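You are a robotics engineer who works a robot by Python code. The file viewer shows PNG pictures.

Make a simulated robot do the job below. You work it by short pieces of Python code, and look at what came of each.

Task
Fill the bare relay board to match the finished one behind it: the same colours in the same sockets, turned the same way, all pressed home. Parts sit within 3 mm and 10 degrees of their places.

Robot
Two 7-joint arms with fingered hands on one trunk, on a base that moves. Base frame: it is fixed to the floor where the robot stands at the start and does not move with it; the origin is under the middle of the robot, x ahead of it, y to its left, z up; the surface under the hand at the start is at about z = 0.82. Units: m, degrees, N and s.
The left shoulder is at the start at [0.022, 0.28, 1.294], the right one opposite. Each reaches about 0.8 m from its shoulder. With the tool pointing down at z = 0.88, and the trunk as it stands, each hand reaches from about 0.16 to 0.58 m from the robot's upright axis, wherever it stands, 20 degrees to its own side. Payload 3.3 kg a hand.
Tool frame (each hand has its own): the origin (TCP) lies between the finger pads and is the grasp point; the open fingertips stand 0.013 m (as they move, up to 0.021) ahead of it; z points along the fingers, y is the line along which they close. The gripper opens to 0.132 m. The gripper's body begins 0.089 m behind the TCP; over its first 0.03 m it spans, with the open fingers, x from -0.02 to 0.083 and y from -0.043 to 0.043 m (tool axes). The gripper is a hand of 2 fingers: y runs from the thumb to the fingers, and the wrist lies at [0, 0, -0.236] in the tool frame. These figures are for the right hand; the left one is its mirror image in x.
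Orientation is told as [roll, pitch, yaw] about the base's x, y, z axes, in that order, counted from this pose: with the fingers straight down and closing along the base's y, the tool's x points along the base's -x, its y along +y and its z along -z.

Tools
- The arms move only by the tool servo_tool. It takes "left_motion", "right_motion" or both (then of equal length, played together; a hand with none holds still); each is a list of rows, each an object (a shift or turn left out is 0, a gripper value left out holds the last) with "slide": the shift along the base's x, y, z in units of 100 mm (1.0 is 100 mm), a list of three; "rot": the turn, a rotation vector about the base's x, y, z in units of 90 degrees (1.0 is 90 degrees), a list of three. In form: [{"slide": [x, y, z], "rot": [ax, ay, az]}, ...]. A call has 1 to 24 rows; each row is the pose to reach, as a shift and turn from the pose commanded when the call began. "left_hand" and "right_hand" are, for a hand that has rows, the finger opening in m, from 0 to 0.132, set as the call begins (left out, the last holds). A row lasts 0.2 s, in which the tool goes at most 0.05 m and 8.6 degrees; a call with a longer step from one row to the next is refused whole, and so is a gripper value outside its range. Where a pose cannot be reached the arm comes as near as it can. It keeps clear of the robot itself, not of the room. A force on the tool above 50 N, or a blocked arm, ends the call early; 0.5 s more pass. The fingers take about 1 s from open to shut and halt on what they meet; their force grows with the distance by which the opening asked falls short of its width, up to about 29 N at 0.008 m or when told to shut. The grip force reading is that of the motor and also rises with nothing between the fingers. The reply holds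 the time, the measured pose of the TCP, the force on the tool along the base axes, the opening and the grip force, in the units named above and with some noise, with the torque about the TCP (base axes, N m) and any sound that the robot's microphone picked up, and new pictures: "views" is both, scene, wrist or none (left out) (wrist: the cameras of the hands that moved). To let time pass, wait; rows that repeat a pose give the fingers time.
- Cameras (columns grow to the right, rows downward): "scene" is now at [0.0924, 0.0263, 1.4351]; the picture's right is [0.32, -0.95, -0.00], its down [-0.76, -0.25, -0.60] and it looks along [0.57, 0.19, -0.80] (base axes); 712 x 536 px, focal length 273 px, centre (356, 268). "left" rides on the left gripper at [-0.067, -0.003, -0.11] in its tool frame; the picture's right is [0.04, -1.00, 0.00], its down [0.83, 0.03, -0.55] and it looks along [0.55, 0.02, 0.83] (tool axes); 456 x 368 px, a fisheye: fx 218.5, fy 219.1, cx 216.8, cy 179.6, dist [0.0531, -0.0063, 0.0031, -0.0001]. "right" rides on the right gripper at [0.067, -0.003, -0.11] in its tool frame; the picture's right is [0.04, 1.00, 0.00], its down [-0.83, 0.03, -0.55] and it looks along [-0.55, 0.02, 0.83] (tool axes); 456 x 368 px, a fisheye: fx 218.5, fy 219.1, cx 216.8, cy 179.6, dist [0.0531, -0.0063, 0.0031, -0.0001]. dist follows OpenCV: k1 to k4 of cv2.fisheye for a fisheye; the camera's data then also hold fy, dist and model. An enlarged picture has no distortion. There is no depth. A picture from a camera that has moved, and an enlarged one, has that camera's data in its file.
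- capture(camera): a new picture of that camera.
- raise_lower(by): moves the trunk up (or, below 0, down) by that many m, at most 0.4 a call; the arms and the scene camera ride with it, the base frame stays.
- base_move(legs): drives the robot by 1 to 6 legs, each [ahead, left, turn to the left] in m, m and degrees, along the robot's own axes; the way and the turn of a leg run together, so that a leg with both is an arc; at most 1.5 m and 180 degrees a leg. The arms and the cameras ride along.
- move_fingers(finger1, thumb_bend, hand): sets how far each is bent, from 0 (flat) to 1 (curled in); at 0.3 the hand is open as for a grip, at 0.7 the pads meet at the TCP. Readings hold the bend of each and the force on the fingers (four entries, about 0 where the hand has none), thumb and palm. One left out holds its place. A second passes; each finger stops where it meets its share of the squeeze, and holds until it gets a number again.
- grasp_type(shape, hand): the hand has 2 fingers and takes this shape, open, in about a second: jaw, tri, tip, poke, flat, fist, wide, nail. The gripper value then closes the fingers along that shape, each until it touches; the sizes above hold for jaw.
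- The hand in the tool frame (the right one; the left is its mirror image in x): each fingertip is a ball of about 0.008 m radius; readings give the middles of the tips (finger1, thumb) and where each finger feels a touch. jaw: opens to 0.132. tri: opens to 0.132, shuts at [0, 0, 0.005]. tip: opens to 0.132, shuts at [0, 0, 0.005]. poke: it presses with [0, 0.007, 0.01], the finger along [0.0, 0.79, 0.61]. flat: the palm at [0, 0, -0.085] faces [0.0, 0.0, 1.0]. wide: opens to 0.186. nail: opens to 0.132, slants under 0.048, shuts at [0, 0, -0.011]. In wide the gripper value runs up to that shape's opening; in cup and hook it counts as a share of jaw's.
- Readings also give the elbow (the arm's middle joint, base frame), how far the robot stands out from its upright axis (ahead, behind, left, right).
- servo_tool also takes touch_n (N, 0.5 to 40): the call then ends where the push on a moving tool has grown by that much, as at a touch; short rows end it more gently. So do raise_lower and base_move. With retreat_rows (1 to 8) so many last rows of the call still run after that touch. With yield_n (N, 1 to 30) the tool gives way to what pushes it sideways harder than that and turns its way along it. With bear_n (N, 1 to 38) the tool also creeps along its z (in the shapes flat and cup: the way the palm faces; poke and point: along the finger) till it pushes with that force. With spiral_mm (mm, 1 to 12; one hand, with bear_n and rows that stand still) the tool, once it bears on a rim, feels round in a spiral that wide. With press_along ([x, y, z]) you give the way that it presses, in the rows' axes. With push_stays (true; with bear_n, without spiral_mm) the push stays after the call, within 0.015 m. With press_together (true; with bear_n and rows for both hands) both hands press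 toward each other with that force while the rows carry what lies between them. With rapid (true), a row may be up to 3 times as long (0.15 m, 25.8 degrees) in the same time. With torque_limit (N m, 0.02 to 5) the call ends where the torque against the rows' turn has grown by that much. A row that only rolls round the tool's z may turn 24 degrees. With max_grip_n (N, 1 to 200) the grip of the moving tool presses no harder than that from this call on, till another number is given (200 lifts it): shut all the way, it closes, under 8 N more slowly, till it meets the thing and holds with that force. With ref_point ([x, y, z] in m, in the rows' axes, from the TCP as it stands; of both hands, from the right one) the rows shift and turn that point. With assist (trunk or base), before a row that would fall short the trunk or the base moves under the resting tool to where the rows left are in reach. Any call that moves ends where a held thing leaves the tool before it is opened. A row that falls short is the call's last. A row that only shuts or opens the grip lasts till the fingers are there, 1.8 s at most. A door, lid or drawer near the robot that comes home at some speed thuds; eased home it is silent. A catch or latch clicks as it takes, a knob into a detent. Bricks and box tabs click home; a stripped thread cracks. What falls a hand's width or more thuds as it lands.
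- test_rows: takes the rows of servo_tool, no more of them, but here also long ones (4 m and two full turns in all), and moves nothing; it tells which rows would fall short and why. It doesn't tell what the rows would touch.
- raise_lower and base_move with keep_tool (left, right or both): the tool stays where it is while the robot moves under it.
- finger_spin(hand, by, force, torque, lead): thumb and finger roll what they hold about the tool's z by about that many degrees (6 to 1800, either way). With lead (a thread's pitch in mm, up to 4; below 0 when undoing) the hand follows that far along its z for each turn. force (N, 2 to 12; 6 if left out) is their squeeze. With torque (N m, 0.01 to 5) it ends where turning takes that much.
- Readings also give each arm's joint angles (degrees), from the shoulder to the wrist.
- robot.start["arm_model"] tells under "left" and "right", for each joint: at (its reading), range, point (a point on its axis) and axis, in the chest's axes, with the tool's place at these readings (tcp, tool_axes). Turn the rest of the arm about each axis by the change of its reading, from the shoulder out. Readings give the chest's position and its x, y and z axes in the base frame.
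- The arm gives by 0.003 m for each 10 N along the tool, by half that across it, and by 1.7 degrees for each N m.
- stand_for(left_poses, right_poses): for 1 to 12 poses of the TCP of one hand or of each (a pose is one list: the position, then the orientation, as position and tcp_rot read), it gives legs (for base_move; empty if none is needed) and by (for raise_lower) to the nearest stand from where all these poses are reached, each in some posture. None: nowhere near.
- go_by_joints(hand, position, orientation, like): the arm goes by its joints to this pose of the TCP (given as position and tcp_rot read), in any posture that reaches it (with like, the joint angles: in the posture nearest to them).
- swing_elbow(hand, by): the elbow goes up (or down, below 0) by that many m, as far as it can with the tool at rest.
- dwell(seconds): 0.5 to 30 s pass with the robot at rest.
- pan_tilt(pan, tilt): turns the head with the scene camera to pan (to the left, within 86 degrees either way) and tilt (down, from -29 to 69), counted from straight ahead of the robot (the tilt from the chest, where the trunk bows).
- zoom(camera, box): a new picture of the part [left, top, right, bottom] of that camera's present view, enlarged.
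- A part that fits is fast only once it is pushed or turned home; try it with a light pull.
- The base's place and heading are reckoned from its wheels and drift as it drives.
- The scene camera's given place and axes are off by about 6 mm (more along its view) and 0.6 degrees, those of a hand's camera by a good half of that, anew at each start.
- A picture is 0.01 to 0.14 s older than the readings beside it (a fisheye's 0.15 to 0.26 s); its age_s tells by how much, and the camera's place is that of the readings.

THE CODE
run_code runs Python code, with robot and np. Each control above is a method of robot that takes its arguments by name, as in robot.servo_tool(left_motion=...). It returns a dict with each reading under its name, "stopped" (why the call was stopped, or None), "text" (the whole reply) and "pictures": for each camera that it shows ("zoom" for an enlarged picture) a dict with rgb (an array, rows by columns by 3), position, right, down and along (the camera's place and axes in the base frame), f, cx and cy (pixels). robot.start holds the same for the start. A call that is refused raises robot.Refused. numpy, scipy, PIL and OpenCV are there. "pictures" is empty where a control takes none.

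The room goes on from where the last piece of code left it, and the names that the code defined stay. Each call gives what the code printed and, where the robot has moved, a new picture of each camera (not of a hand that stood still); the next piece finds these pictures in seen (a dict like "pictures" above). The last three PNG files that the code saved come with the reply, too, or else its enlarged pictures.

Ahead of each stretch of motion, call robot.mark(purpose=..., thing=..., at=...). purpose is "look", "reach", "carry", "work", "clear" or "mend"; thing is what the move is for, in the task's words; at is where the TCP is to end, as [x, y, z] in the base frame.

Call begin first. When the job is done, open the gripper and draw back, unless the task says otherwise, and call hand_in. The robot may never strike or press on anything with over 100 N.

Request:
begin()

```text
The code runs in /workdir/runs/start0.
time: 0.0
left_position: [0.4444, 0.2617, 1.1461]
left_tcp_rot: [0.1, 0.2, -0.1]
left_ft_force: [0.5, -0.6, -0.1]
left_wrist_torque: [0.03, -0.01, 0.02]
left_opening: 0.1318
left_finger_force: 0.2
left_shape: jaw
left_bend: [0.3, 0.3]
left_finger forces: [0.1, 0.0, 0.0, 0.0, 0.0, 0.0]
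left_fingertips: [[0.0, 0.0735, 0.0046], [0.0003, -0.0749, 0.0049]]
left_joint angles: [129.7, 20.6, -125.4, 81.8, -76.6, 38.5, -125.7]
left_elbow: [0.2494, 0.3637, 1.4595]
right_position: [0.4069, -0.0422, 1.1568]
right_tcp_rot: [-0.1, 0.0, 0.0]
right_ft_force: [0.3, -0.1, 0.5]
right_wrist_torque: [0.01, -0.02, 0.0]
right_opening: 0.1316
right_finger_force: 0.0
right_shape: jaw
right_bend: [0.3, 0.3]
right_finger forces: [0.1, 0.0, 0.0, 0.0, 0.0, 0.0]
right_fingertips: [[-0.0002, 0.0736, 0.0052], [0.0, -0.0745, 0.0048]]
right_joint angles: [125.0, -10.4, -109.1, 63.6, -83.8, 41.3, 70.4]
right_elbow: [0.2593, -0.2015, 1.4471]
trunk travel left (down, up): [-0.575, 0.186]
robot x, y, heading: [0.0036, 0.0013, 0.0]
stands out: [0.536, 0.28, 0.438, 0.339]
chest position: [0.0072, 0.0021, 1.2928]
chest axes: [[0.9999, 0.0, -0.0115], [0.0, 1.0, -0.0011], [0.0115, 0.0011, 0.9999]]
head pan, tilt: [18.5, 53.1]
at 0 s; pictures: scene, right, left
```

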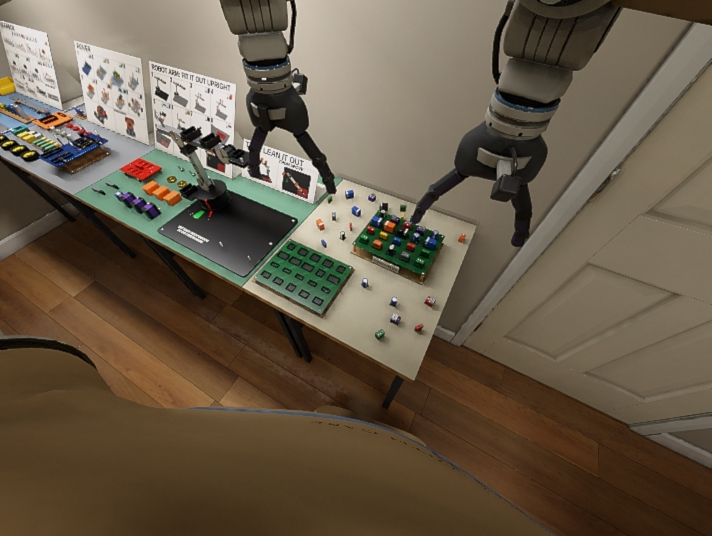

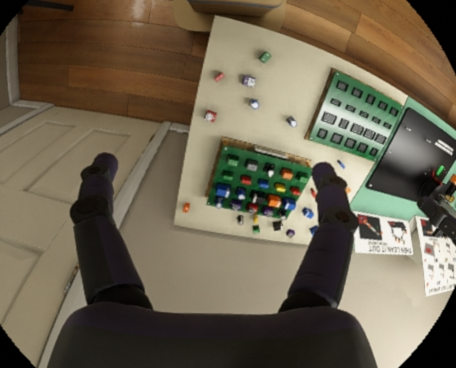

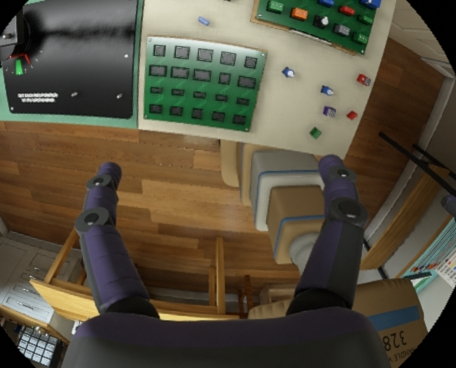

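```python
from PIL import Image
import cv2, json
print(robot.start.keys())
for k,v in robot.start['pictures'].items():
    print(k, {a:(b if a!='rgb' else b.shape) for a,b in v.items()})
z=robot.zoom(camera='scene', box=[245,170,485,350])
print(z['text']); 
p=z['pictures']['zoom']; print({a:(b if a!='rgb' else b.shape) for a,b in p.items()})
z2=robot.zoom(camera='scene', box=[345,200,455,290])
z3=robot.zoom(camera='scene', box=[250,230,360,320])
print(robot.start['arm_model'])
```

```text
dict_keys(['stopped', 'text', 'time', 'left_position', 'left_tcp_rot', 'left_ft_force', 'left_wrist_torque', 'left_opening', 'left_finger_force', 'left_shape', 'left_bend', 'left_finger forces', 'left_fingertips', 'left_joint angles', 'left_elbow', 'right_position', 'right_tcp_rot', 'right_ft_force', 'right_wrist_torque', 'right_opening', 'right_finger_force', 'right_shape', 'right_bend', 'right_finger forces', 'right_fingertips', 'right_joint angles', 'right_elbow', 'trunk travel left (down, up)', 'robot x, y, heading', 'stands out', 'chest position', 'chest axes', 'head pan, tilt', 'pictures', 'arm_model'])
scene {'position': array([0.0924, 0.0263, 1.4351]), 'right': array([ 3.166e-01, -9.486e-01, -2.000e-04]), 'down': array([-0.7613, -0.2539, -0.5965]), 'along': array([ 0.5658,  0.189 , -0.8026]), 'f': 272.8, 'cx': 356.0, 'cy': 268.0, 'age_s': 0.033, 'rgb': (536, 712, 3)}
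right {'position': array([ 0.342 , -0.0455,  1.268 ]), 'right': array([-0.0404,  0.9992, -0.0019]), 'down': array([0.8324, 0.0346, 0.5531]), 'along': array([ 0.5527,  0.0207, -0.8332]), 'f': 218.5, 'cx': 216.8, 'cy': 179.6, 'fy': 219.1, 'dist': array([ 0.0531, -0.0063,  0.0031, -0.0001]), 'model': 'fisheye', 'age_s': 0.248, 'rgb': (368, 456, 3)}
left {'position': array([0.5108, 0.2584, 1.2575]), 'right': array([-4.060e-02, -9.992e-01,  7.000e-04]), 'down': array([-0.8317,  0.0342,  0.5543]), 'along': array([-0.5539,  0.022 , -0.8324]), 'f': 218.5, 'cx': 216.8, 'cy': 179.6, 'fy': 219.1, 'dist': array([ 0.0531, -0.0063,  0.0031, -0.0001]), 'model': 'fisheye', 'age_s': 0.18, 'rgb': (368, 456, 3)}
2.97 times; it has an f, cx and cy of its own
{'position': array([0.0924, 0.0263, 1.4351]), 'right': array([ 3.166e-01, -9.486e-01, -2.000e-04]), 'down': array([-0.7613, -0.2539, -0.5965]), 'along': array([ 0.5658,  0.189 , -0.8026]), 'f': 809.2, 'cx': 329.3, 'cy': 291.7, 'age_s': 0.033, 'rgb': (536, 712, 3)}
{'left': {'at': [129.68, 20.56, -125.42, 81.78, -76.57, 38.53, -125.72], 'range': [[-66.0, 170.0], [-23.0, 147.0], [-147.0, 147.0], [2.0, 144.0], [-84.0, 84.0], [-115.0, 115.0], [-172.0, 172.0]], 'point': [[0.0147, 0.2127, 0.0012], [0.0147, 0.2788, 0.0013], [0.0774, 0.3094, 0.0538], [0.2406, 0.3592, 0.1689], [0.3945, 0.2326, 0.1525], [0.4311, 0.2584, 0.0977], [0.4318, 0.2585, 0.0427]], 'axis': [[0.0, -1.0, -0.0011], [-0.6416, -0.0009, 0.767], [-0.7182, -0.3505, -0.6011], [0.3668, 0.5435, -0.755], [-0.6263, -0.4559, -0.6324], [-0.5839, 0.8118, -0.0069], [-0.014, -0.0015, 0.9999]], 'slides': [False, False, False, False, False, False, False], 'tcp': [0.4344, 0.2588, -0.1386], 'tool_axes': [[-0.9999, -0.0002, -0.014], [-0.0002, 1.0, 0.0015], [0.014, 0.0015, -0.9999]]}, 'right': {'at':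 [125.02, -10.39, -109.11, 63.58, -83.83, 41.35, 70.36], 'range': [[-66.0, 170.0], [-23.0, 147.0], [-147.0, 147.0], [2.0, 144.0], [-84.0, 84.0], [-115.0, 115.0], [-172.0, 172.0]], 'point': [[0.0147, -0.2156, 0.0007], [0.0147, -0.2817, 0.0006], [0.0849, -0.266, 0.0502], [0.25, -0.203, 0.1557], [0.3493, -0.0294, 0.1601], [0.3942, -0.0451, 0.1076], [0.395, -0.045, 0.0526]], 'axis': [[0.0, -1.0, -0.0011], [0.5773, 0.0009, -0.8165], [0.8032, 0.1797, 0.568], [-0.5937, 0.3212, 0.7378], [0.6971, -0.2528, 0.671], [0.3358, 0.9419, 0.0059], [0.0151, 0.0009, -0.9999]], 'slides': [False, False, False, False, False, False, False], 'tcp': [0.3977, -0.0449, -0.1287], 'tool_axes': [[-0.9999, -0.0002, -0.0151], [-0.0002, 1.0, 0.0009], [0.0151, 0.0009, -0.9999]]}}
at 0 s; pictures: 002_zoom.png, 003_zoom.png, 004_zoom.png
```

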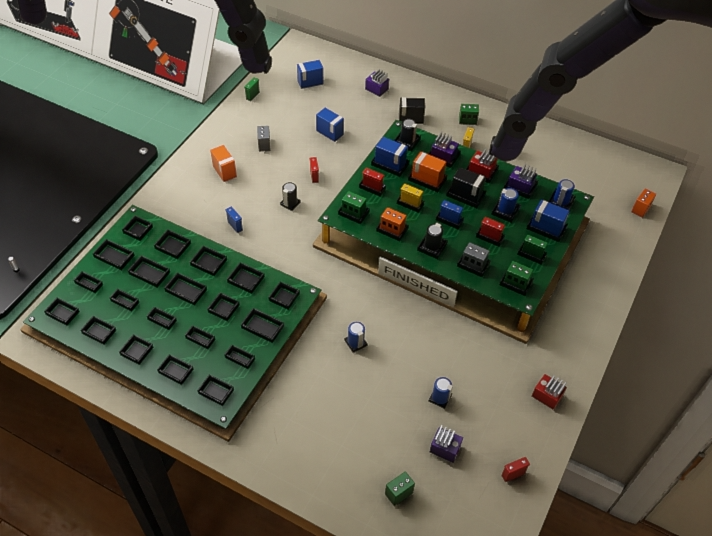

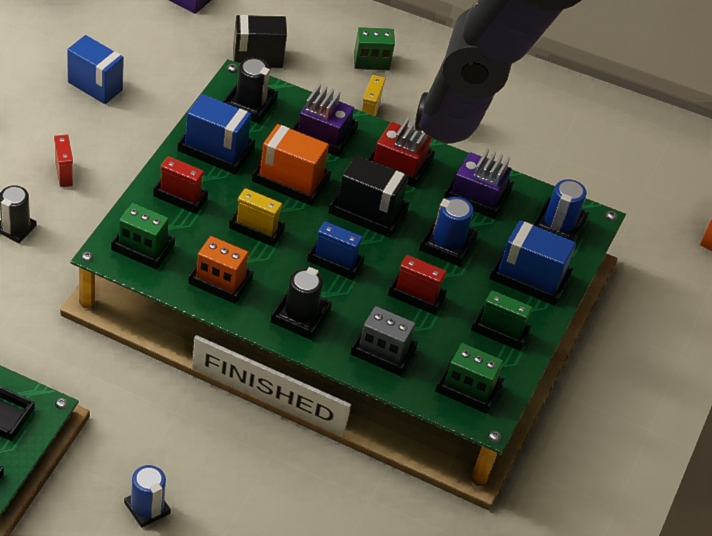

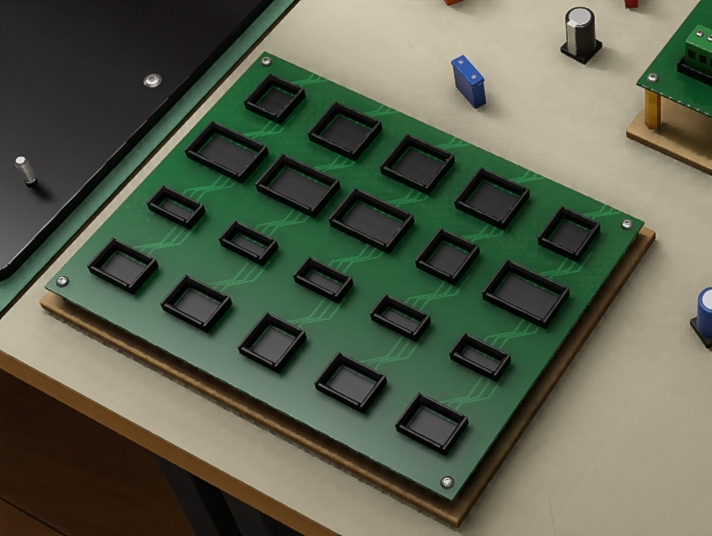

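```python
import os
def save(name, img):
    Image.fromarray(np.asarray(img).astype(np.uint8)).save(name)
def zoom(cam, box):
    return robot.zoom(camera=cam, box=[float(b) for b in box])['pictures']['zoom']
def info(p): print({a:(b if a!='rgb' else b.shape) for a,b in p.items()})
Z={}
Z['s_fin']=z2['pictures']['zoom']; Z['s_bare']=z3['pictures']['zoom']; Z['s_all']=p
Z['r_fin']=zoom('right',[200,135,325,235]); info(Z['r_fin'])
Z['l_bare']=zoom('left',[135,25,275,140]); info(Z['l_bare'])
Z['r_all']=zoom('right',[160,10,420,260]); info(Z['r_all'])
```

```text
{'position': array([ 0.342 , -0.0455,  1.268 ]), 'right': array([-0.0404,  0.9992, -0.0019]), 'down': array([0.8324, 0.0346, 0.5531]), 'along': array([ 0.5527,  0.0207, -0.8332]), 'f': 733.9, 'cx': 57.3, 'cy': 207.5, 'age_s': 0.248, 'rgb': (456, 456, 3)}
{'position': array([0.5108, 0.2584, 1.2575]), 'right': array([-4.060e-02, -9.992e-01,  7.000e-04]), 'down': array([-0.8317,  0.0342,  0.5543]), 'along': array([-0.5539,  0.022 , -0.8324]), 'f': 586.0, 'cx': 269.0, 'cy': 535.0, 'age_s': 0.18, 'rgb': (456, 456, 3)}
{'position': array([ 0.342 , -0.0455,  1.268 ]), 'right': array([-0.0404,  0.9992, -0.0019]), 'down': array([0.8324, 0.0346, 0.5531]), 'along': array([ 0.5527,  0.0207, -0.8332]), 'f': 171.2, 'cx': 88.8, 'cy': 366.8, 'age_s': 0.248, 'rgb': (456, 456, 3)}
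at 0 s; pictures: 005_zoom.png, 006_zoom.png, 007_zoom.png
```

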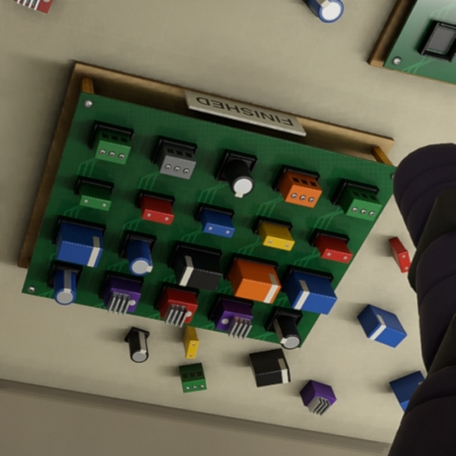

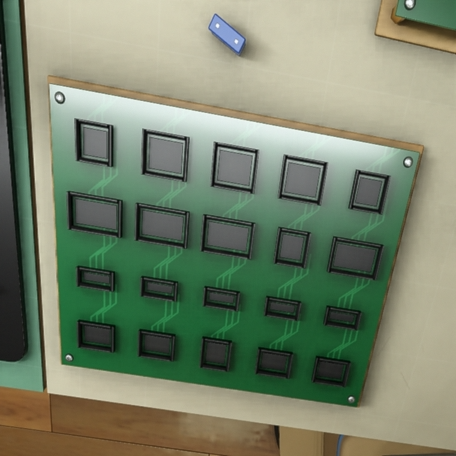

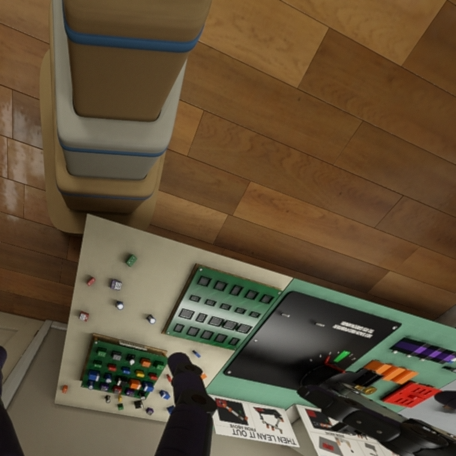

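```python
def axes(p): 
    R=np.array([p['right'],p['down'],p['along']],float)
    u,s,vt=np.linalg.svd(R); return u@vt
def proj(p,X):
    X=np.asarray(X,float); c=(X-np.asarray(p['position']))@axes(p).T
    if p.get('model')=='fisheye':
        r=np.hypot(c[...,0],c[...,1]); th=np.arctan2(r,c[...,2]); k=p['dist']
        td=th*(1+k[0]*th**2+k[1]*th**4+k[2]*th**6+k[3]*th**8)
        s=td/np.maximum(r,1e-12)
        return np.stack([p['cx']+p['f']*c[...,0]*s, p['cy']+p['fy']*c[...,1]*s],-1)
    return np.stack([p['cx']+p['f']*c[...,0]/c[...,2], p['cy']+p.get('fy',p['f'])*c[...,1]/c[...,2]],-1)
def ray(p,uv):
    u,v=uv
    x=(u-p['cx'])/p['f']; y=(v-p['cy'])/p.get('fy',p['f'])
    if p.get('model')=='fisheye':
        td=np.hypot(x,y); th=td; k=p['dist']
        for _ in range(20): th=td/(1+k[0]*th**2+k[1]*th**4+k[2]*th**6+k[3]*th**8)
        d=np.array([x/max(td,1e-12)*np.sin(th),y/max(td,1e-12)*np.sin(th),np.cos(th)])
    else: d=np.array([x,y,1.])
    d=d@axes(p); return d/np.linalg.norm(d)
def onz(p,uv,z):
    d=ray(p,uv); o=np.asarray(p['position']); return o+d*(z-o[2])/d[2]
def tri(obs):
    A=np.zeros((3,3)); b=np.zeros(3)
    for p,uv in obs:
        d=ray(p,uv); M=np.eye(3)-np.outer(d,d); A+=M; b+=M@np.asarray(p['position'])
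    X=np.linalg.solve(A,b)
    return X,[np.round(np.linalg.norm(np.cross(X-p['position'],ray(p,uv)))*1000,1) for p,uv in obs]
# board screws
print('bare screws')
sb=Z['s_bare']; lb=Z['l_bare']
for a,b in [((266,61),(59.5,97.5)),((626,224),(407.5,161.5)),((447,482),(351,400)),((62,281),(69,358))]:
    print(tri([(sb,a),(lb,b)]))
print('fin screws')
sf=Z['s_fin']; rf=Z['r_fin']
for a,b in [((494,436),(88,103)),((611,215),(32,289))]:
    print(tri([(sf,a),(rf,b)]))
tiles=[]
for y0 in range(165,370,80):
    for x0 in range(235,480,105):
        tiles.append(zoom('scene',[x0,y0,x0+118,y0+89]))
print(len(tiles))
def ortho(pics,xr,yr,z,res=0.0005):
    xs=np.arange(xr[1],xr[0],-res); ys=np.arange(yr[1],yr[0],-res)
    G=np.stack(np.meshgrid(xs,ys,indexing='ij'),-1); G=np.concatenate([G,np.full(G.shape[:2]+(1,),z)],-1)
    out=np.zeros(G.shape[:2]+(3,),np.uint8)
    for p in pics:
        uv=proj(p,G).astype(np.float32)-0.5
        h,w=p['rgb'].shape[:2]
        m=(uv[...,0]>=0)&(uv[...,0]<w-1)&(uv[...,1]>=0)&(uv[...,1]<h-1)
        im=cv2.remap(np.ascontiguousarray(p['rgb']),uv[...,0],uv[...,1],cv2.INTER_CUBIC)
        out[m]=im[m]
    return out
def grid(im,xr,yr,res,step=0.05):
    im=im.copy()
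    for x in np.arange(np.ceil(xr[0]/step)*step,xr[1],step):
        r=int(round((xr[1]-x)/res)); cv2.line(im,(0,r),(12,r),(255,255,0),1); cv2.putText(im,'%.2f'%x,(14,r+4),0,0.4,(255,255,0),1)
    for y in np.arange(np.ceil(yr[0]/step)*step,yr[1],step):
        c=int(round((yr[1]-y)/res)); cv2.line(im,(c,0),(c,12),(255,255,0),1); cv2.putText(im,'%.2f'%y,(c-14,24),0,0.4,(255,255,0),1)
    return im
xr=(0.2,0.85); yr=(-0.2,0.45)
im=ortho(tiles,xr,yr,0.82,0.0006)
save('o1.png',grid(im,xr,yr,0.0006))
```

```text
bare screws
(array([0.53685773, 0.37399967, 0.85343752]), [np.float64(1.0), np.float64(1.0)])
(array([0.49933738, 0.17798279, 0.85294457]), [np.float64(0.1), np.float64(0.1)])
(array([0.35547308, 0.20470667, 0.85151219]), [np.float64(0.6), np.float64(0.6)])
(array([0.39329187, 0.40201599, 0.85096164]), [np.float64(0.2), np.float64(0.2)])
fin screws
(array([ 0.54436838, -0.01408257,  0.84662609]), [np.float64(5.3), np.float64(5.3)])
(array([ 0.71544509, -0.0468558 ,  0.82678737]), [np.float64(5.2), np.float64(5.2)])
9
at 0 s; pictures: o1.png
```

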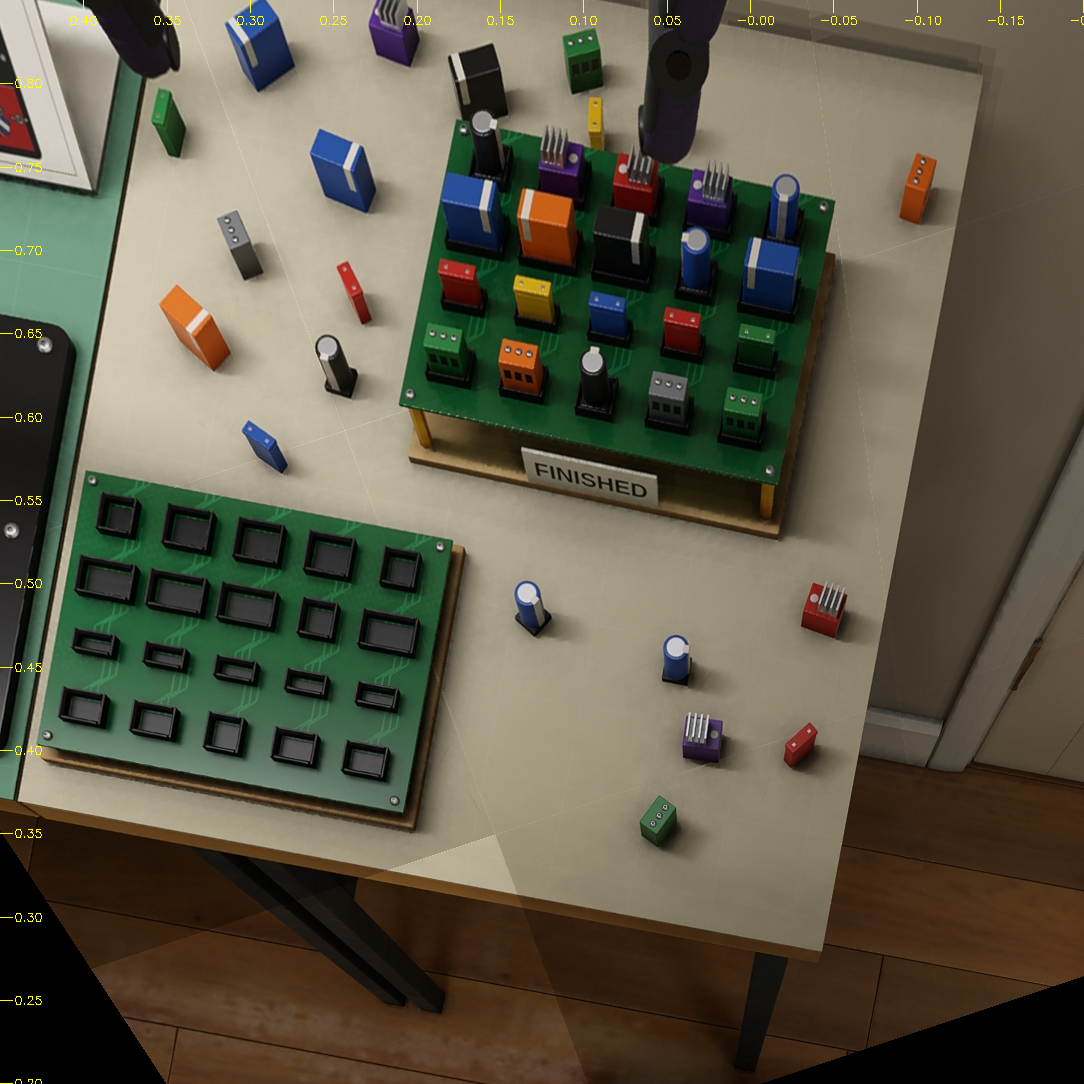

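```python
def crop(p,box,s):
    im=p['rgb'][box[1]:box[3],box[0]:box[2]]
    return cv2.resize(im,None,fx=s,fy=s,interpolation=cv2.INTER_CUBIC)
save('a.png',crop(sf,[60,10,640,480],2.2))
for poses in ([[0.82,0.29,0.85,0,0,0]], [[0.82,0.29,0.85,0,0,0],[0.38,0.38,0.87,0,0,0],[0.38,0.22,0.87,0,0,0]], [[0.80,0.29,0.85,0,-20,0],[0.38,0.38,0.87,0,-20,0],[0.38,0.22,0.87,0,-20,0]],[[0.65,0.29,0.85,0,0,0]]):
    r=robot.stand_for(left_poses=poses); print(r['text'])
r=robot.stand_for(right_poses=[[0.73,-0.1,0.85,0,0,0],[0.38,0.38,0.87,0,0,0]]); print(r['text'])
print(robot.test_rows(left_motion=[{'slide':[2.5,0,-2.9]}])['text'])
print(robot.test_rows(left_motion=[{'slide':[1.0,0,-2.9]}])['text'])
a=zoom('left',[200,120,400,368]); b=zoom('right',[150,0,320,60])
save('b.png',cv2.resize(robot.start['pictures']['left']['rgb'],None,fx=2.5,fy=2.5,interpolation=cv2.INTER_CUBIC))
save('c.png',cv2.resize(robot.start['pictures']['right']['rgb'],None,fx=2.5,fy=2.5,interpolation=cv2.INTER_CUBIC))
```

```text
legs: [[0.15, 0.225, 0.0], [0.0, 0.0, -60.0]]
by: -0.1
legs: [[0.15, 0.225, 0.0], [0.0, 0.0, -60.0]]
by: 0.1
legs: [[0.15, 0.225, 0.0], [0.0, 0.0, -60.0]]
by: 0.1
legs: [[0.075, 0.15, 0.0], [0.0, 0.0, -30.0]]
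by: -0.1
legs: [[0.15, 0.225, 0.0], [0.0, 0.0, 30.0]]
by: -0.1
left hand would fall short: row 1 (row 1: joint 3 at its end (1 is at the shoulder); short by 0.235 m and 0.0 degrees; no clear posture reaches the last pose from here; it does with the base 0.2 m ahead and 0.0 to the left; with assist the robot looks for a place from which the rows are in reach)
left fingertips at the last pose, as now bent (base frame): [[0.693, 0.334, 0.853], [0.693, 0.185, 0.853]]
left hand would fall short: row 1 (row 1: joint 3 at its end (1 is at the shoulder); short by 0.033 m and 0.0 degrees; another posture of the arm reaches the last pose; with assist the robot looks for a place from which the rows are in reach)
left fingertips at the last pose, as now bent (base frame): [[0.543, 0.334, 0.853], [0.543, 0.185, 0.853]]
at 0 s; pictures: scene, a.png, b.png, c.png
```

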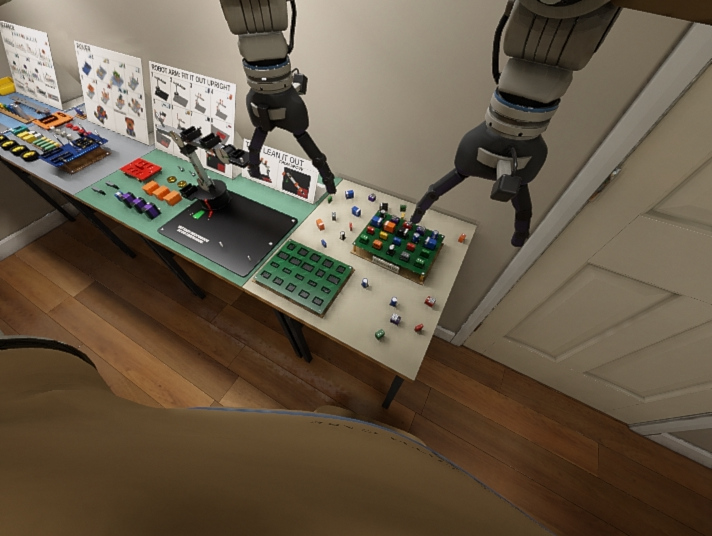

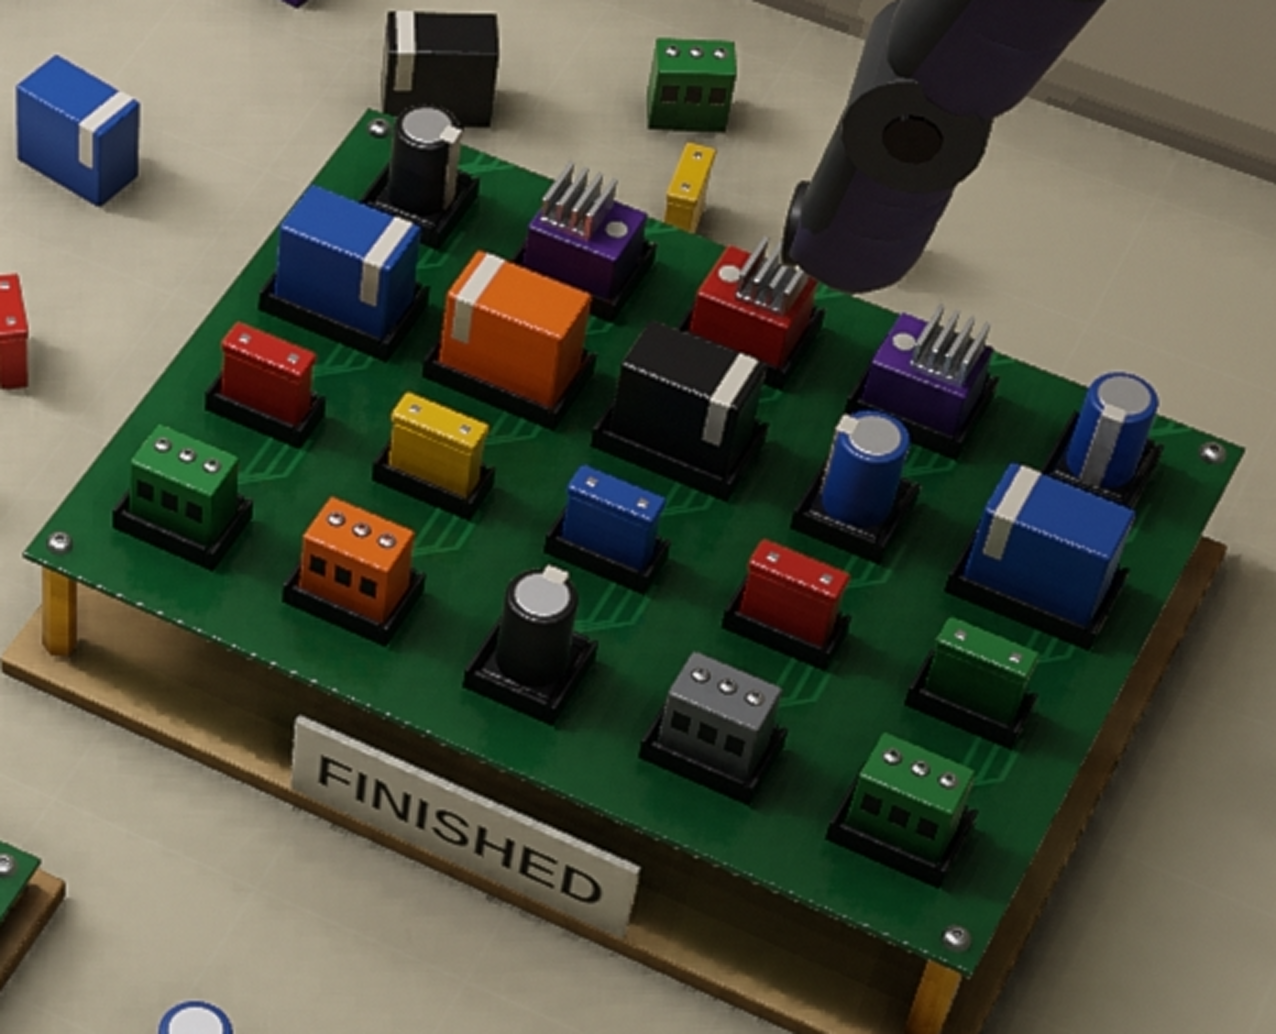

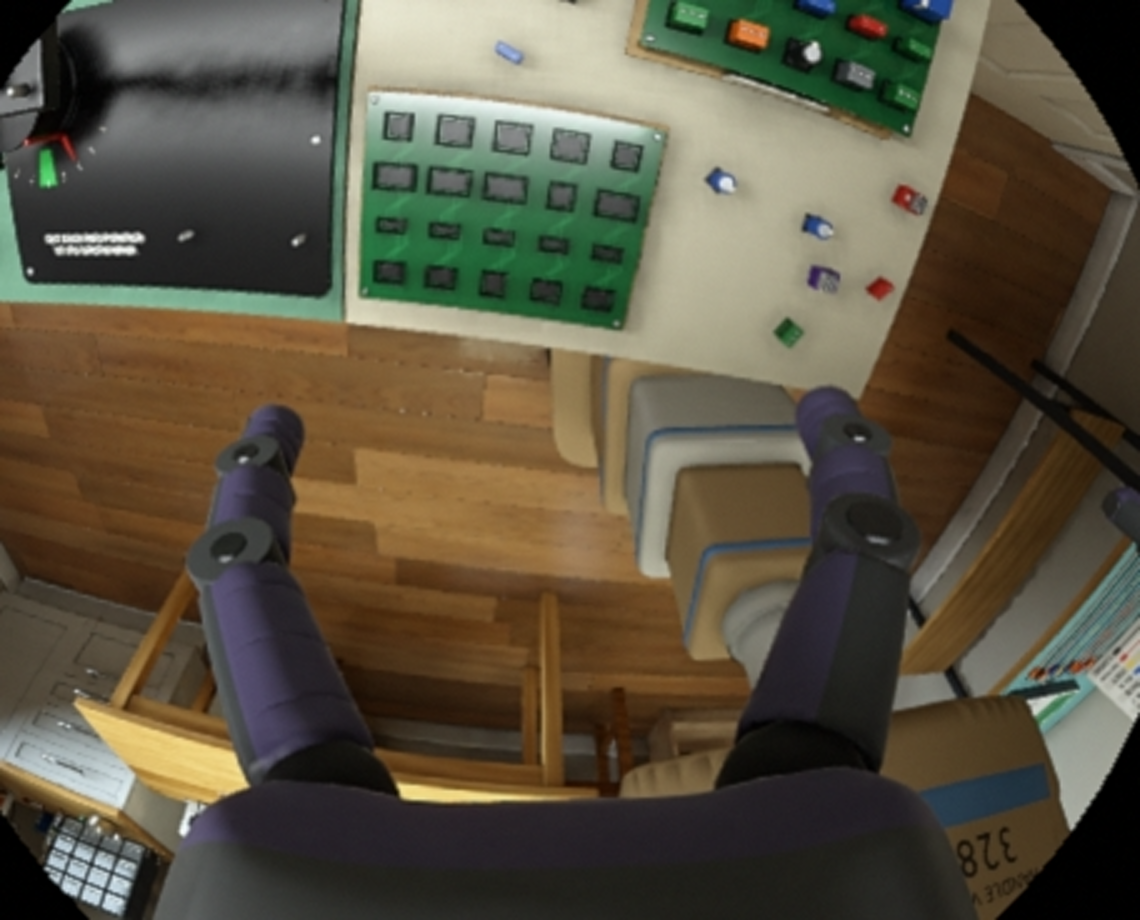

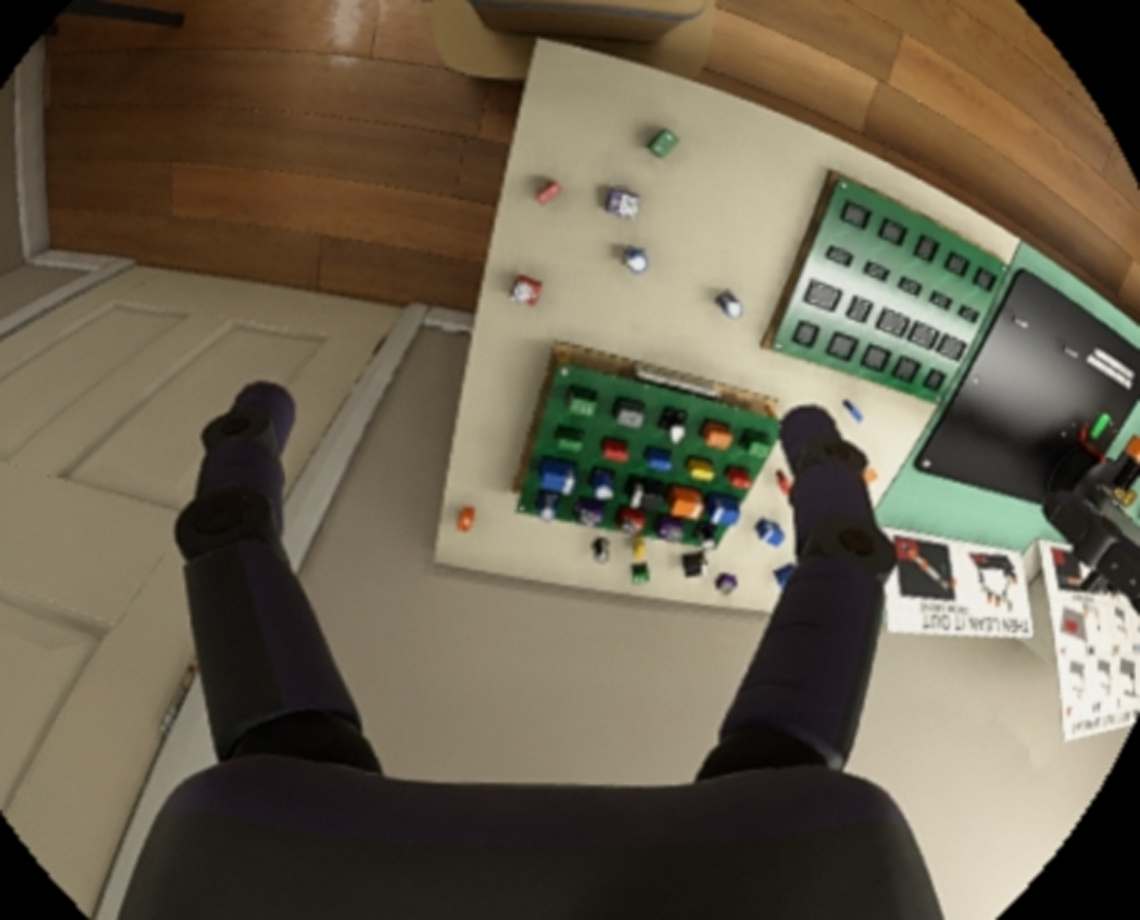

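```python
S0=robot.start['pictures']
a=zoom('scene',[250,280,450,430]); A1=a
print('leg1',onz(S0['scene'],(387,408),0)); print('leg2',onz(S0['scene'],(307,361),0),onz(S0['scene'],(298,358),0))
print('wall',onz(S0['scene'],(440,337),0),onz(S0['scene'],(700,470),0))
L=S0['left'];Rr=S0['right']
for nm,(ul,ur) in dict(corner=((860,402),(537,39)),gt=((789,332),(662,143)),rc=((910,199),(526,290)),bc=((721,181),(729,304)),s1=((657,137),(779,345)),s2=((618,323),(843,185))).items():
    print(nm,tri([(L,np.array(ul)/2.5),(Rr,np.array(ur)/2.5)]))
print('chair', [onz(L,np.array(u)/2.5,0).round(2) for u in [(548,597),(190,575)]], [onz(L,np.array(u)/2.5,0.45).round(2) for u in [(80,702),(600,795)]])
print('base', [onz(L,np.array(u)/2.5,0.15).round(2) for u in [(553,355),(556,455),(595,465)]],[onz(Rr,np.array(u)/2.5,0.15).round(2) for u in [(435,30),(450,70),(520,80),(700,70),(712,10)]])
b=zoom('left',[190,130,380,320]); c=zoom('right',[160,0,300,50])
```

```text
leg1 [ 0.36557258 -0.03726897  0.        ]
leg2 [0.4481948  0.41551182 0.        ] [ 4.47558632e-01  4.67020110e-01 -2.22044605e-16]
wall [ 0.80082716 -0.22550559  0.        ] [ 0.55505216 -1.3518476   0.        ]
corner (array([ 0.27322967, -0.04915908,  0.82742764]), [np.float64(6.5), np.float64(6.5)])
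gt (array([0.34650442, 0.04723244, 0.83350873]), [np.float64(5.3), np.float64(5.3)])
rc (array([ 0.47095123, -0.05174007,  0.8342891 ]), [np.float64(4.6), np.float64(4.6)])
bc (array([0.47157311, 0.120778  , 0.83335789]), [np.float64(5.4), np.float64(5.4)])
s1 (array([0.50310497, 0.17287098, 0.83918635]), [np.float64(5.0), np.float64(5.0)])
s2 (array([0.35726447, 0.20054896, 0.83987923]), [np.float64(4.9), np.float64(4.9)])
chair [array([-0.94,  0.3 ,  0.  ]), array([-0.86,  1.68,  0.  ])] [array([-1.23,  2.28,  0.45]), array([-1.63,  0.12,  0.45])]
base [array([0.02, 0.25, 0.15]), array([-0.25,  0.25,  0.15]), array([-0.28,  0.16,  0.15])] [array([ 0.16, -0.25,  0.15]), array([ 0.24, -0.22,  0.15]), array([ 0.26, -0.09,  0.15]), array([0.21, 0.25, 0.15]), array([0.09, 0.26, 0.15])]
at 0 s; pictures: 027_zoom.png, 028_zoom.png, 029_zoom.png
```

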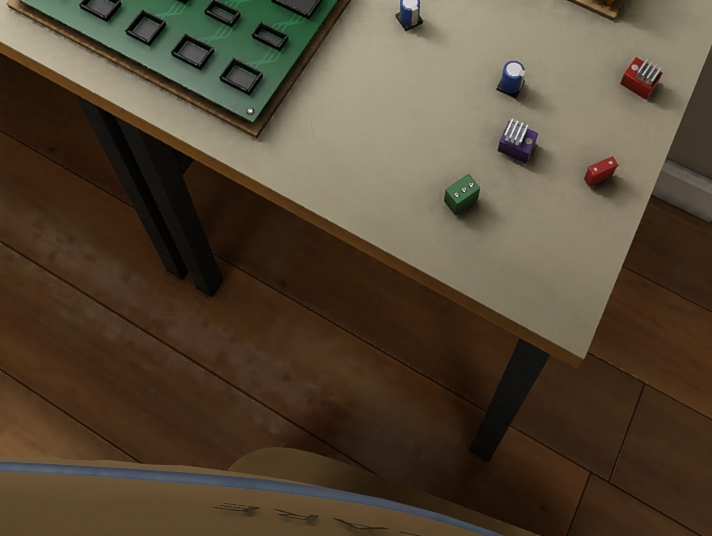

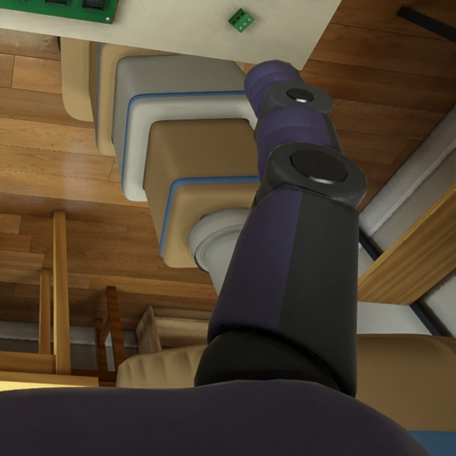

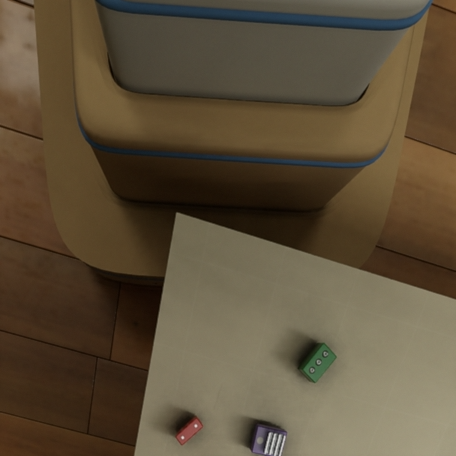

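```python
from scipy.spatial.transform import Rotation as Ro
from scipy.optimize import least_squares
AM=robot.start['arm_model']
R0=np.diag([-1.,1.,-1.])
def rpy2R(rpy): return Ro.from_euler('xyz',rpy,degrees=True).as_matrix()@R0
def R2rpy(R): return Ro.from_matrix(R@R0.T).as_euler('xyz',degrees=True)
def Rz(d): return Ro.from_euler('z',d,degrees=True).as_matrix()
def rodr(a,t):
    K=np.array([[0,-a[2],a[1]],[a[2],0,-a[0]],[-a[1],a[0],0]]); return np.eye(3)+np.sin(t)*K+(1-np.cos(t))*K@K
class Arm:
    def __init__(s,h):
        m=AM[h]; s.q0=np.array(m['at']); s.lim=np.array(m['range']); s.P=np.array(m['point']); s.A=np.array(m['axis']); s.A/=np.linalg.norm(s.A,axis=1)[:,None]
        s.t=np.array(m['tcp']); s.T=np.array(m['tool_axes']).T
    def fk(s,q,jac=False):
        R=np.eye(3); p=np.zeros(3); Ps=[];As=[]
        for i in range(7):
            Ps.append(R@s.P[i]+p); As.append(R@s.A[i])
            Ri=rodr(s.A[i],np.radians(q[i]-s.q0[i])); p=R@(s.P[i]-Ri@s.P[i])+p; R=R@Ri
        t=R@s.t+p; Ps=np.array(Ps); As=np.array(As)
        if jac: return t,R@s.T,Ps,np.vstack([np.cross(As,t-Ps).T,As.T])
        return t,R@s.T,Ps
    def ik(s,t,Rt,q,it=60,free7=False):
        q=np.array(q,float)
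        for _ in range(it):
            p,R,Ps,J=s.fk(q,True)
            w=np.cross(R[:,2],Rt[:,2]) if free7 else Ro.from_matrix(Rt@R.T).as_rotvec()
            if free7 and R[:,2]@Rt[:,2]<0: w=w/np.linalg.norm(w)
            e=np.r_[t-p,0.3*w]; J=J.copy(); J[3:]*=0.3
            if np.linalg.norm(e)<2e-4: break
            dq=J.T@np.linalg.solve(J@J.T+1e-4*np.eye(6),e)
            dq=np.degrees(dq); dq*=min(1,20/np.abs(dq).max())
            q=np.clip(q+dq,s.lim[:,0],s.lim[:,1])
        return q,np.linalg.norm(e),Ps
AL=Arm('left'); AR=Arm('right')
print(AL.fk(AL.q0)[2].round(3))
rng=np.random.default_rng(0)
def sols(arm,t,n=40):
    out=[]
    for i in range(n):
        q=rng.uniform(arm.lim[:,0],arm.lim[:,1])
        q,e,Ps=arm.ik(np.array(t),R0,q,free7=True)
        if e<1e-3: out.append((q,Ps[3]))
    return out
np.set_printoptions(suppress=True,linewidth=200,precision=4)
for t in [(0.42,0.28,-0.44),(0.15,0.2,-0.44),(0.45,0.1,-0.44)]:
    print(t)
    for q,el in sorted(sols(AL,t),key=lambda a:a[1][2]): print('  ',q[:6].round(0),el.round(2))
```

```text
[[0.015 0.213 0.001]
 [0.015 0.279 0.001]
 [0.077 0.309 0.054]
 [0.241 0.359 0.169]
 [0.394 0.233 0.152]
 [0.431 0.258 0.098]
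 [0.432 0.258 0.043]]
(0.42, 0.28, -0.44)
   [  24.   -4.   12.   82.  -29. -108.] [ 0.16  0.26 -0.25]
   [  26.    5.  -16.   81.   39. -109.] [ 0.17  0.3  -0.25]
   [  31.    8.  -27.   74.   65. -112.] [ 0.18  0.31 -0.24]
   [  33.    9.  -31.   71.   74. -114.] [ 0.19  0.31 -0.23]
   [  34.   -9.   33.   69.  -78. -115.] [ 0.2   0.25 -0.23]
   [  34.    9.  -33.   69.   78. -115.] [ 0.2   0.31 -0.23]
   [ 74.  30. -95.  71. -74.  -9.] [ 0.27  0.4  -0.07]
   [  79.   29. -104.   73.  -68.   -4.] [ 0.28  0.4  -0.06]
   [  80.   29. -106.   74.  -67.   -3.] [ 0.28  0.4  -0.05]
   [  87.   26. -123.   77.  -56.    5.] [ 0.29  0.39 -0.03]
   [ 91. -23. 133.  79.  49.   9.] [ 0.29  0.18 -0.01]
   [ 91. -23. 133.  79.  49.   9.] [ 0.29  0.18 -0.01]
   [ 97. -18. 147.  81.  36.  14.] [0.3  0.21 0.01]
   [ 97. -18. 147.  81.  36.  14.] [0.3  0.2  0.01]
   [  97.   18. -147.   81.  -36.   14.] [0.3  0.35 0.01]
(0.15, 0.2, -0.44)
   [ -30.   -8.   -7.  137.  -31. -111.] [-0.1   0.23 -0.26]
   [ -30.   -9.   -6.  137.  -32. -111.] [-0.1   0.23 -0.26]
   [ -30.  -23.    7.  137.  -51. -111.] [-0.09  0.17 -0.25]
   [ -30.  -23.    7.  137.  -51. -111.] [-0.09  0.17 -0.25]
   [ -30.  -23.    7.  137.  -51. -111.] [-0.09  0.17 -0.25]
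   [   9.   36.  -78.  137.   53. -111.] [ 0.06  0.43 -0.25]
   [  31.   36. -106.  137.   77. -111.] [ 0.14  0.43 -0.22]
   [  37.   34. -115.  137.   84. -111.] [ 0.16  0.42 -0.21]
   [  37.   34. -115.  137.   84. -111.] [ 0.16  0.42 -0.21]
   [  37.   34. -115.  137.   84. -111.] [ 0.16  0.42 -0.21]
   [  37.   34. -115.  137.   84. -111.] [ 0.16  0.42 -0.21]
   [  68.   21. -114.  137.  -84.  -37.] [ 0.27  0.36 -0.11]
   [  68.   21. -114.  137.  -84.  -37.] [ 0.27  0.36 -0.11]
   [  68.   21. -114.  137.  -84.  -37.] [ 0.27  0.36 -0.11]
   [  69.   20. -115.  137.  -82.  -37.] [ 0.28  0.36 -0.11]
   [  77.   16. -125.  137.  -71.  -36.] [ 0.29  0.34 -0.08]
   [  78.   15. -127.  137.  -69.  -36.] [ 0.29  0.33 -0.07]
   [  79.   15. -127.  137.  -68.  -36.] [ 0.29  0.33 -0.07]
   [  89.    5. -142.  137.  -50.  -36.] [ 0.31  0.29 -0.03]
   [  92.    0. -147.  137.  -42.  -36.] [ 0.31  0.26 -0.01]
(0.45, 0.1, -0.44)
   [ 35. -13. -17.  60.  -2. -98.] [ 0.2   0.2  -0.21]
   [ 36. -13. -16.  60.  -9. -98.] [ 0.2   0.2  -0.21]
   [ 36. -14. -21.  59.  14. -98.] [ 0.2   0.2  -0.21]
   [ 36. -14. -23.  58.  23. -97.] [ 0.2   0.2  -0.21]
   [ 36. -15. -24.  58.  25. -97.] [ 0.2   0.19 -0.21]
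   [ 37. -15. -24.  57.  26. -97.] [ 0.2   0.19 -0.21]
   [ 37. -15. -24.  57.  28. -97.] [ 0.2   0.19 -0.21]
   [ 37. -16. -25.  55.  34. -97.] [ 0.2   0.19 -0.2 ]
   [ 39. -13.  -9.  53. -40. -96.] [ 0.22  0.21 -0.2 ]
   [ 39. -17. -25.  52.  45. -95.] [ 0.21  0.18 -0.19]
   [ 43. -12.  -8.  47. -53. -93.] [ 0.23  0.22 -0.19]
   [ 46. -11. -10.  43. -60. -90.] [ 0.24  0.22 -0.18]
   [ 43. -22. -21.  43.  60. -90.] [ 0.22  0.16 -0.18]
   [ 44. -23. -19.  41.  63. -88.] [ 0.22  0.16 -0.17]
   [ 64.  -9. -48.  21. -76. -49.] [ 0.28  0.21 -0.1 ]
   [  75.  -10. -102.   28.  -73.    2.] [ 0.29  0.2  -0.08]
   [  76.  -10. -104.   29.  -72.    3.] [ 0.29  0.2  -0.07]
   [  90.  -13. -147.   54.  -39.   30.] [ 0.3   0.2  -0.02]
   [  90.  -13. -147.   54.  -39.   30.] [ 0.3   0.2  -0.02]
at 0 s; pictures: none, as the robot has not moved
```

```python
import time
def ikm(arm,t,Rt,q,free7=True,margin=3):
    lim=arm.lim.copy(); arm.lim=lim+np.array([margin,-margin])
    try: r=arm.ik(np.array(t),Rt,q,free7=free7,it=50)
    finally: arm.lim=lim
    return r
seeds_hi=[np.array(x,float) for x in ([85,25,-120,80,-60,0,0],[100,40,-125,60,-70,30,0],[80,40,-130,130,-60,-30,0],[90,-5,-140,50,-45,30,0],[90,70,-130,80,-70,10,0])]
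seeds_lo=[np.array(x,float) for x in ([30,0,-15,70,20,-105,0],[45,-10,-15,40,0,-90,0],[0,20,-40,120,30,-105,0])]
def fam(t,R=R0):
    c=''
    for s in seeds_hi:
        q,e,Ps=ikm(AL,t,R,s)
        if e<1e-3 and q[2]<-70 and q[5]>-80: c='H'; break
    for s in seeds_lo:
        q,e,Ps=ikm(AL,t,R,s)
        if e<1e-3 and q[5]<-70: c={'H':'B','':'l'}[c]; break
    return c or '.'
t0=time.time()
ys=np.arange(0.6,-0.26,-0.05)
for dz in (-0.3,-0.38,-0.46,-0.54):
    print('dz',dz,'   y from 0.6 to -0.25')
    for x in np.arange(0.6,0.04,-0.05):
        print('%.2f'%x,' '.join(fam((x,y,dz)) for y in ys))
print(time.time()-t0)
```

```text
dz -0.3    y from 0.6 to -0.25
0.60 . . . . . . . . . . . . . . . . . .
0.55 . . . . l l l l l l . . . . . . . .
0.50 . l l H H H H H H H B . . . . . . .
0.45 l H H H H H H H H H H H . . . . . .
0.40 H H H H H H H H H H H H H . . . . .
0.35 H H H H H H H H H H H H H . . . . .
0.30 H H H H H H H H H H H H H . . . . .
0.25 . . . H H H H H H H H H H . . . . .
0.20 . . . . . . . . . . H H H . . . . .
0.15 H H H . . . . . . . . H H . . . . .
0.10 H H H . . . . . . . . . . . . . . .
0.05 H H . . . . . . . . . . . . . . . .
dz -0.38    y from 0.6 to -0.25
0.60 . . . . . . . . . . . . . . . . . .
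0.55 . . . . . l l l l . . . . . . . . .
0.50 . . l l B B B B B B l . . . . . . .
0.45 l B B B H H H H H B B B . . . . . .
0.40 B B H H H H H H H H H H H . . . . .
0.35 B H H H H H H H H H H H H . . . . .
0.30 H H H H H H H H H H H H H . . . . .
0.25 H H H H H H H H H H H H H . . . . .
0.20 H H H H H H . . H H H H H . . . . .
0.15 H H H H . . . . . . H H . . . . . .
0.10 H H H . . . . . . . H . . . . . . .
0.05 H H H . . . . . . . . . . . . . . .
dz -0.46    y from 0.6 to -0.25
0.60 . . . . . . . . . . . . . . . . . .
0.55 . . . . . . . . . . . . . . . . . .
0.50 . . . l l B B B l l l . . . . . . .
0.45 . l B B B B B B B B B l . . . . . .
0.40 l B B B B B B B B B B B . . . . . .
0.35 B B B B B B B B B B B B B . . . . .
0.30 B B B B B B B B B B B B B . . . . .
0.25 B B B B B B B B B B B B B l . . . .
0.20 B B B B B B B B B B B B B l . . . .
0.15 B B B B B B B B B B B B B l . . . .
0.10 B B B B B B l B B B B B l l l . . .
0.05 B B B B B . . . l B l l l l l . . .
dz -0.54    y from 0.6 to -0.25
0.60 . . . . . . . . . . . . . . . . . .
0.55 . . . . . . . . . . . . . . . . . .
0.50 . . . . . . . . . . . . . . . . . .
0.45 . . . l B B B B B l . . . . . . . .
0.40 . . B B B B B B B B B l . . . . . .
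0.35 B B B B B B B B B B B B . . . . . .
0.30 B B B B B B B B B B B B B . . . . .
0.25 B B B B B B B B B B B B B l . . . .
0.20 B B B B B B B B B B B B B l . . . .
0.15 B B B B B B B B B B B B B l . . . .
0.10 B B B B B B B B B B B B B l l . . .
0.05 B B B B H H B B B B B B B l l . . .
72.53738594055176
at 0 s; pictures: none, as the robot has not moved
```

```python
a=zoom('scene',[395,100,555,255]); b=zoom('scene',[235,60,355,200])
im=ortho([lb],(0.33,0.57),(0.15,0.42),0.846,0.00025)
save('a.png',a['rgb']);save('b.png',b['rgb']);save('c.png',grid(im,(0.33,0.57),(0.15,0.42),0.00025,0.02))
```

```text
at 0 s; pictures: a.png, b.png, c.png
```

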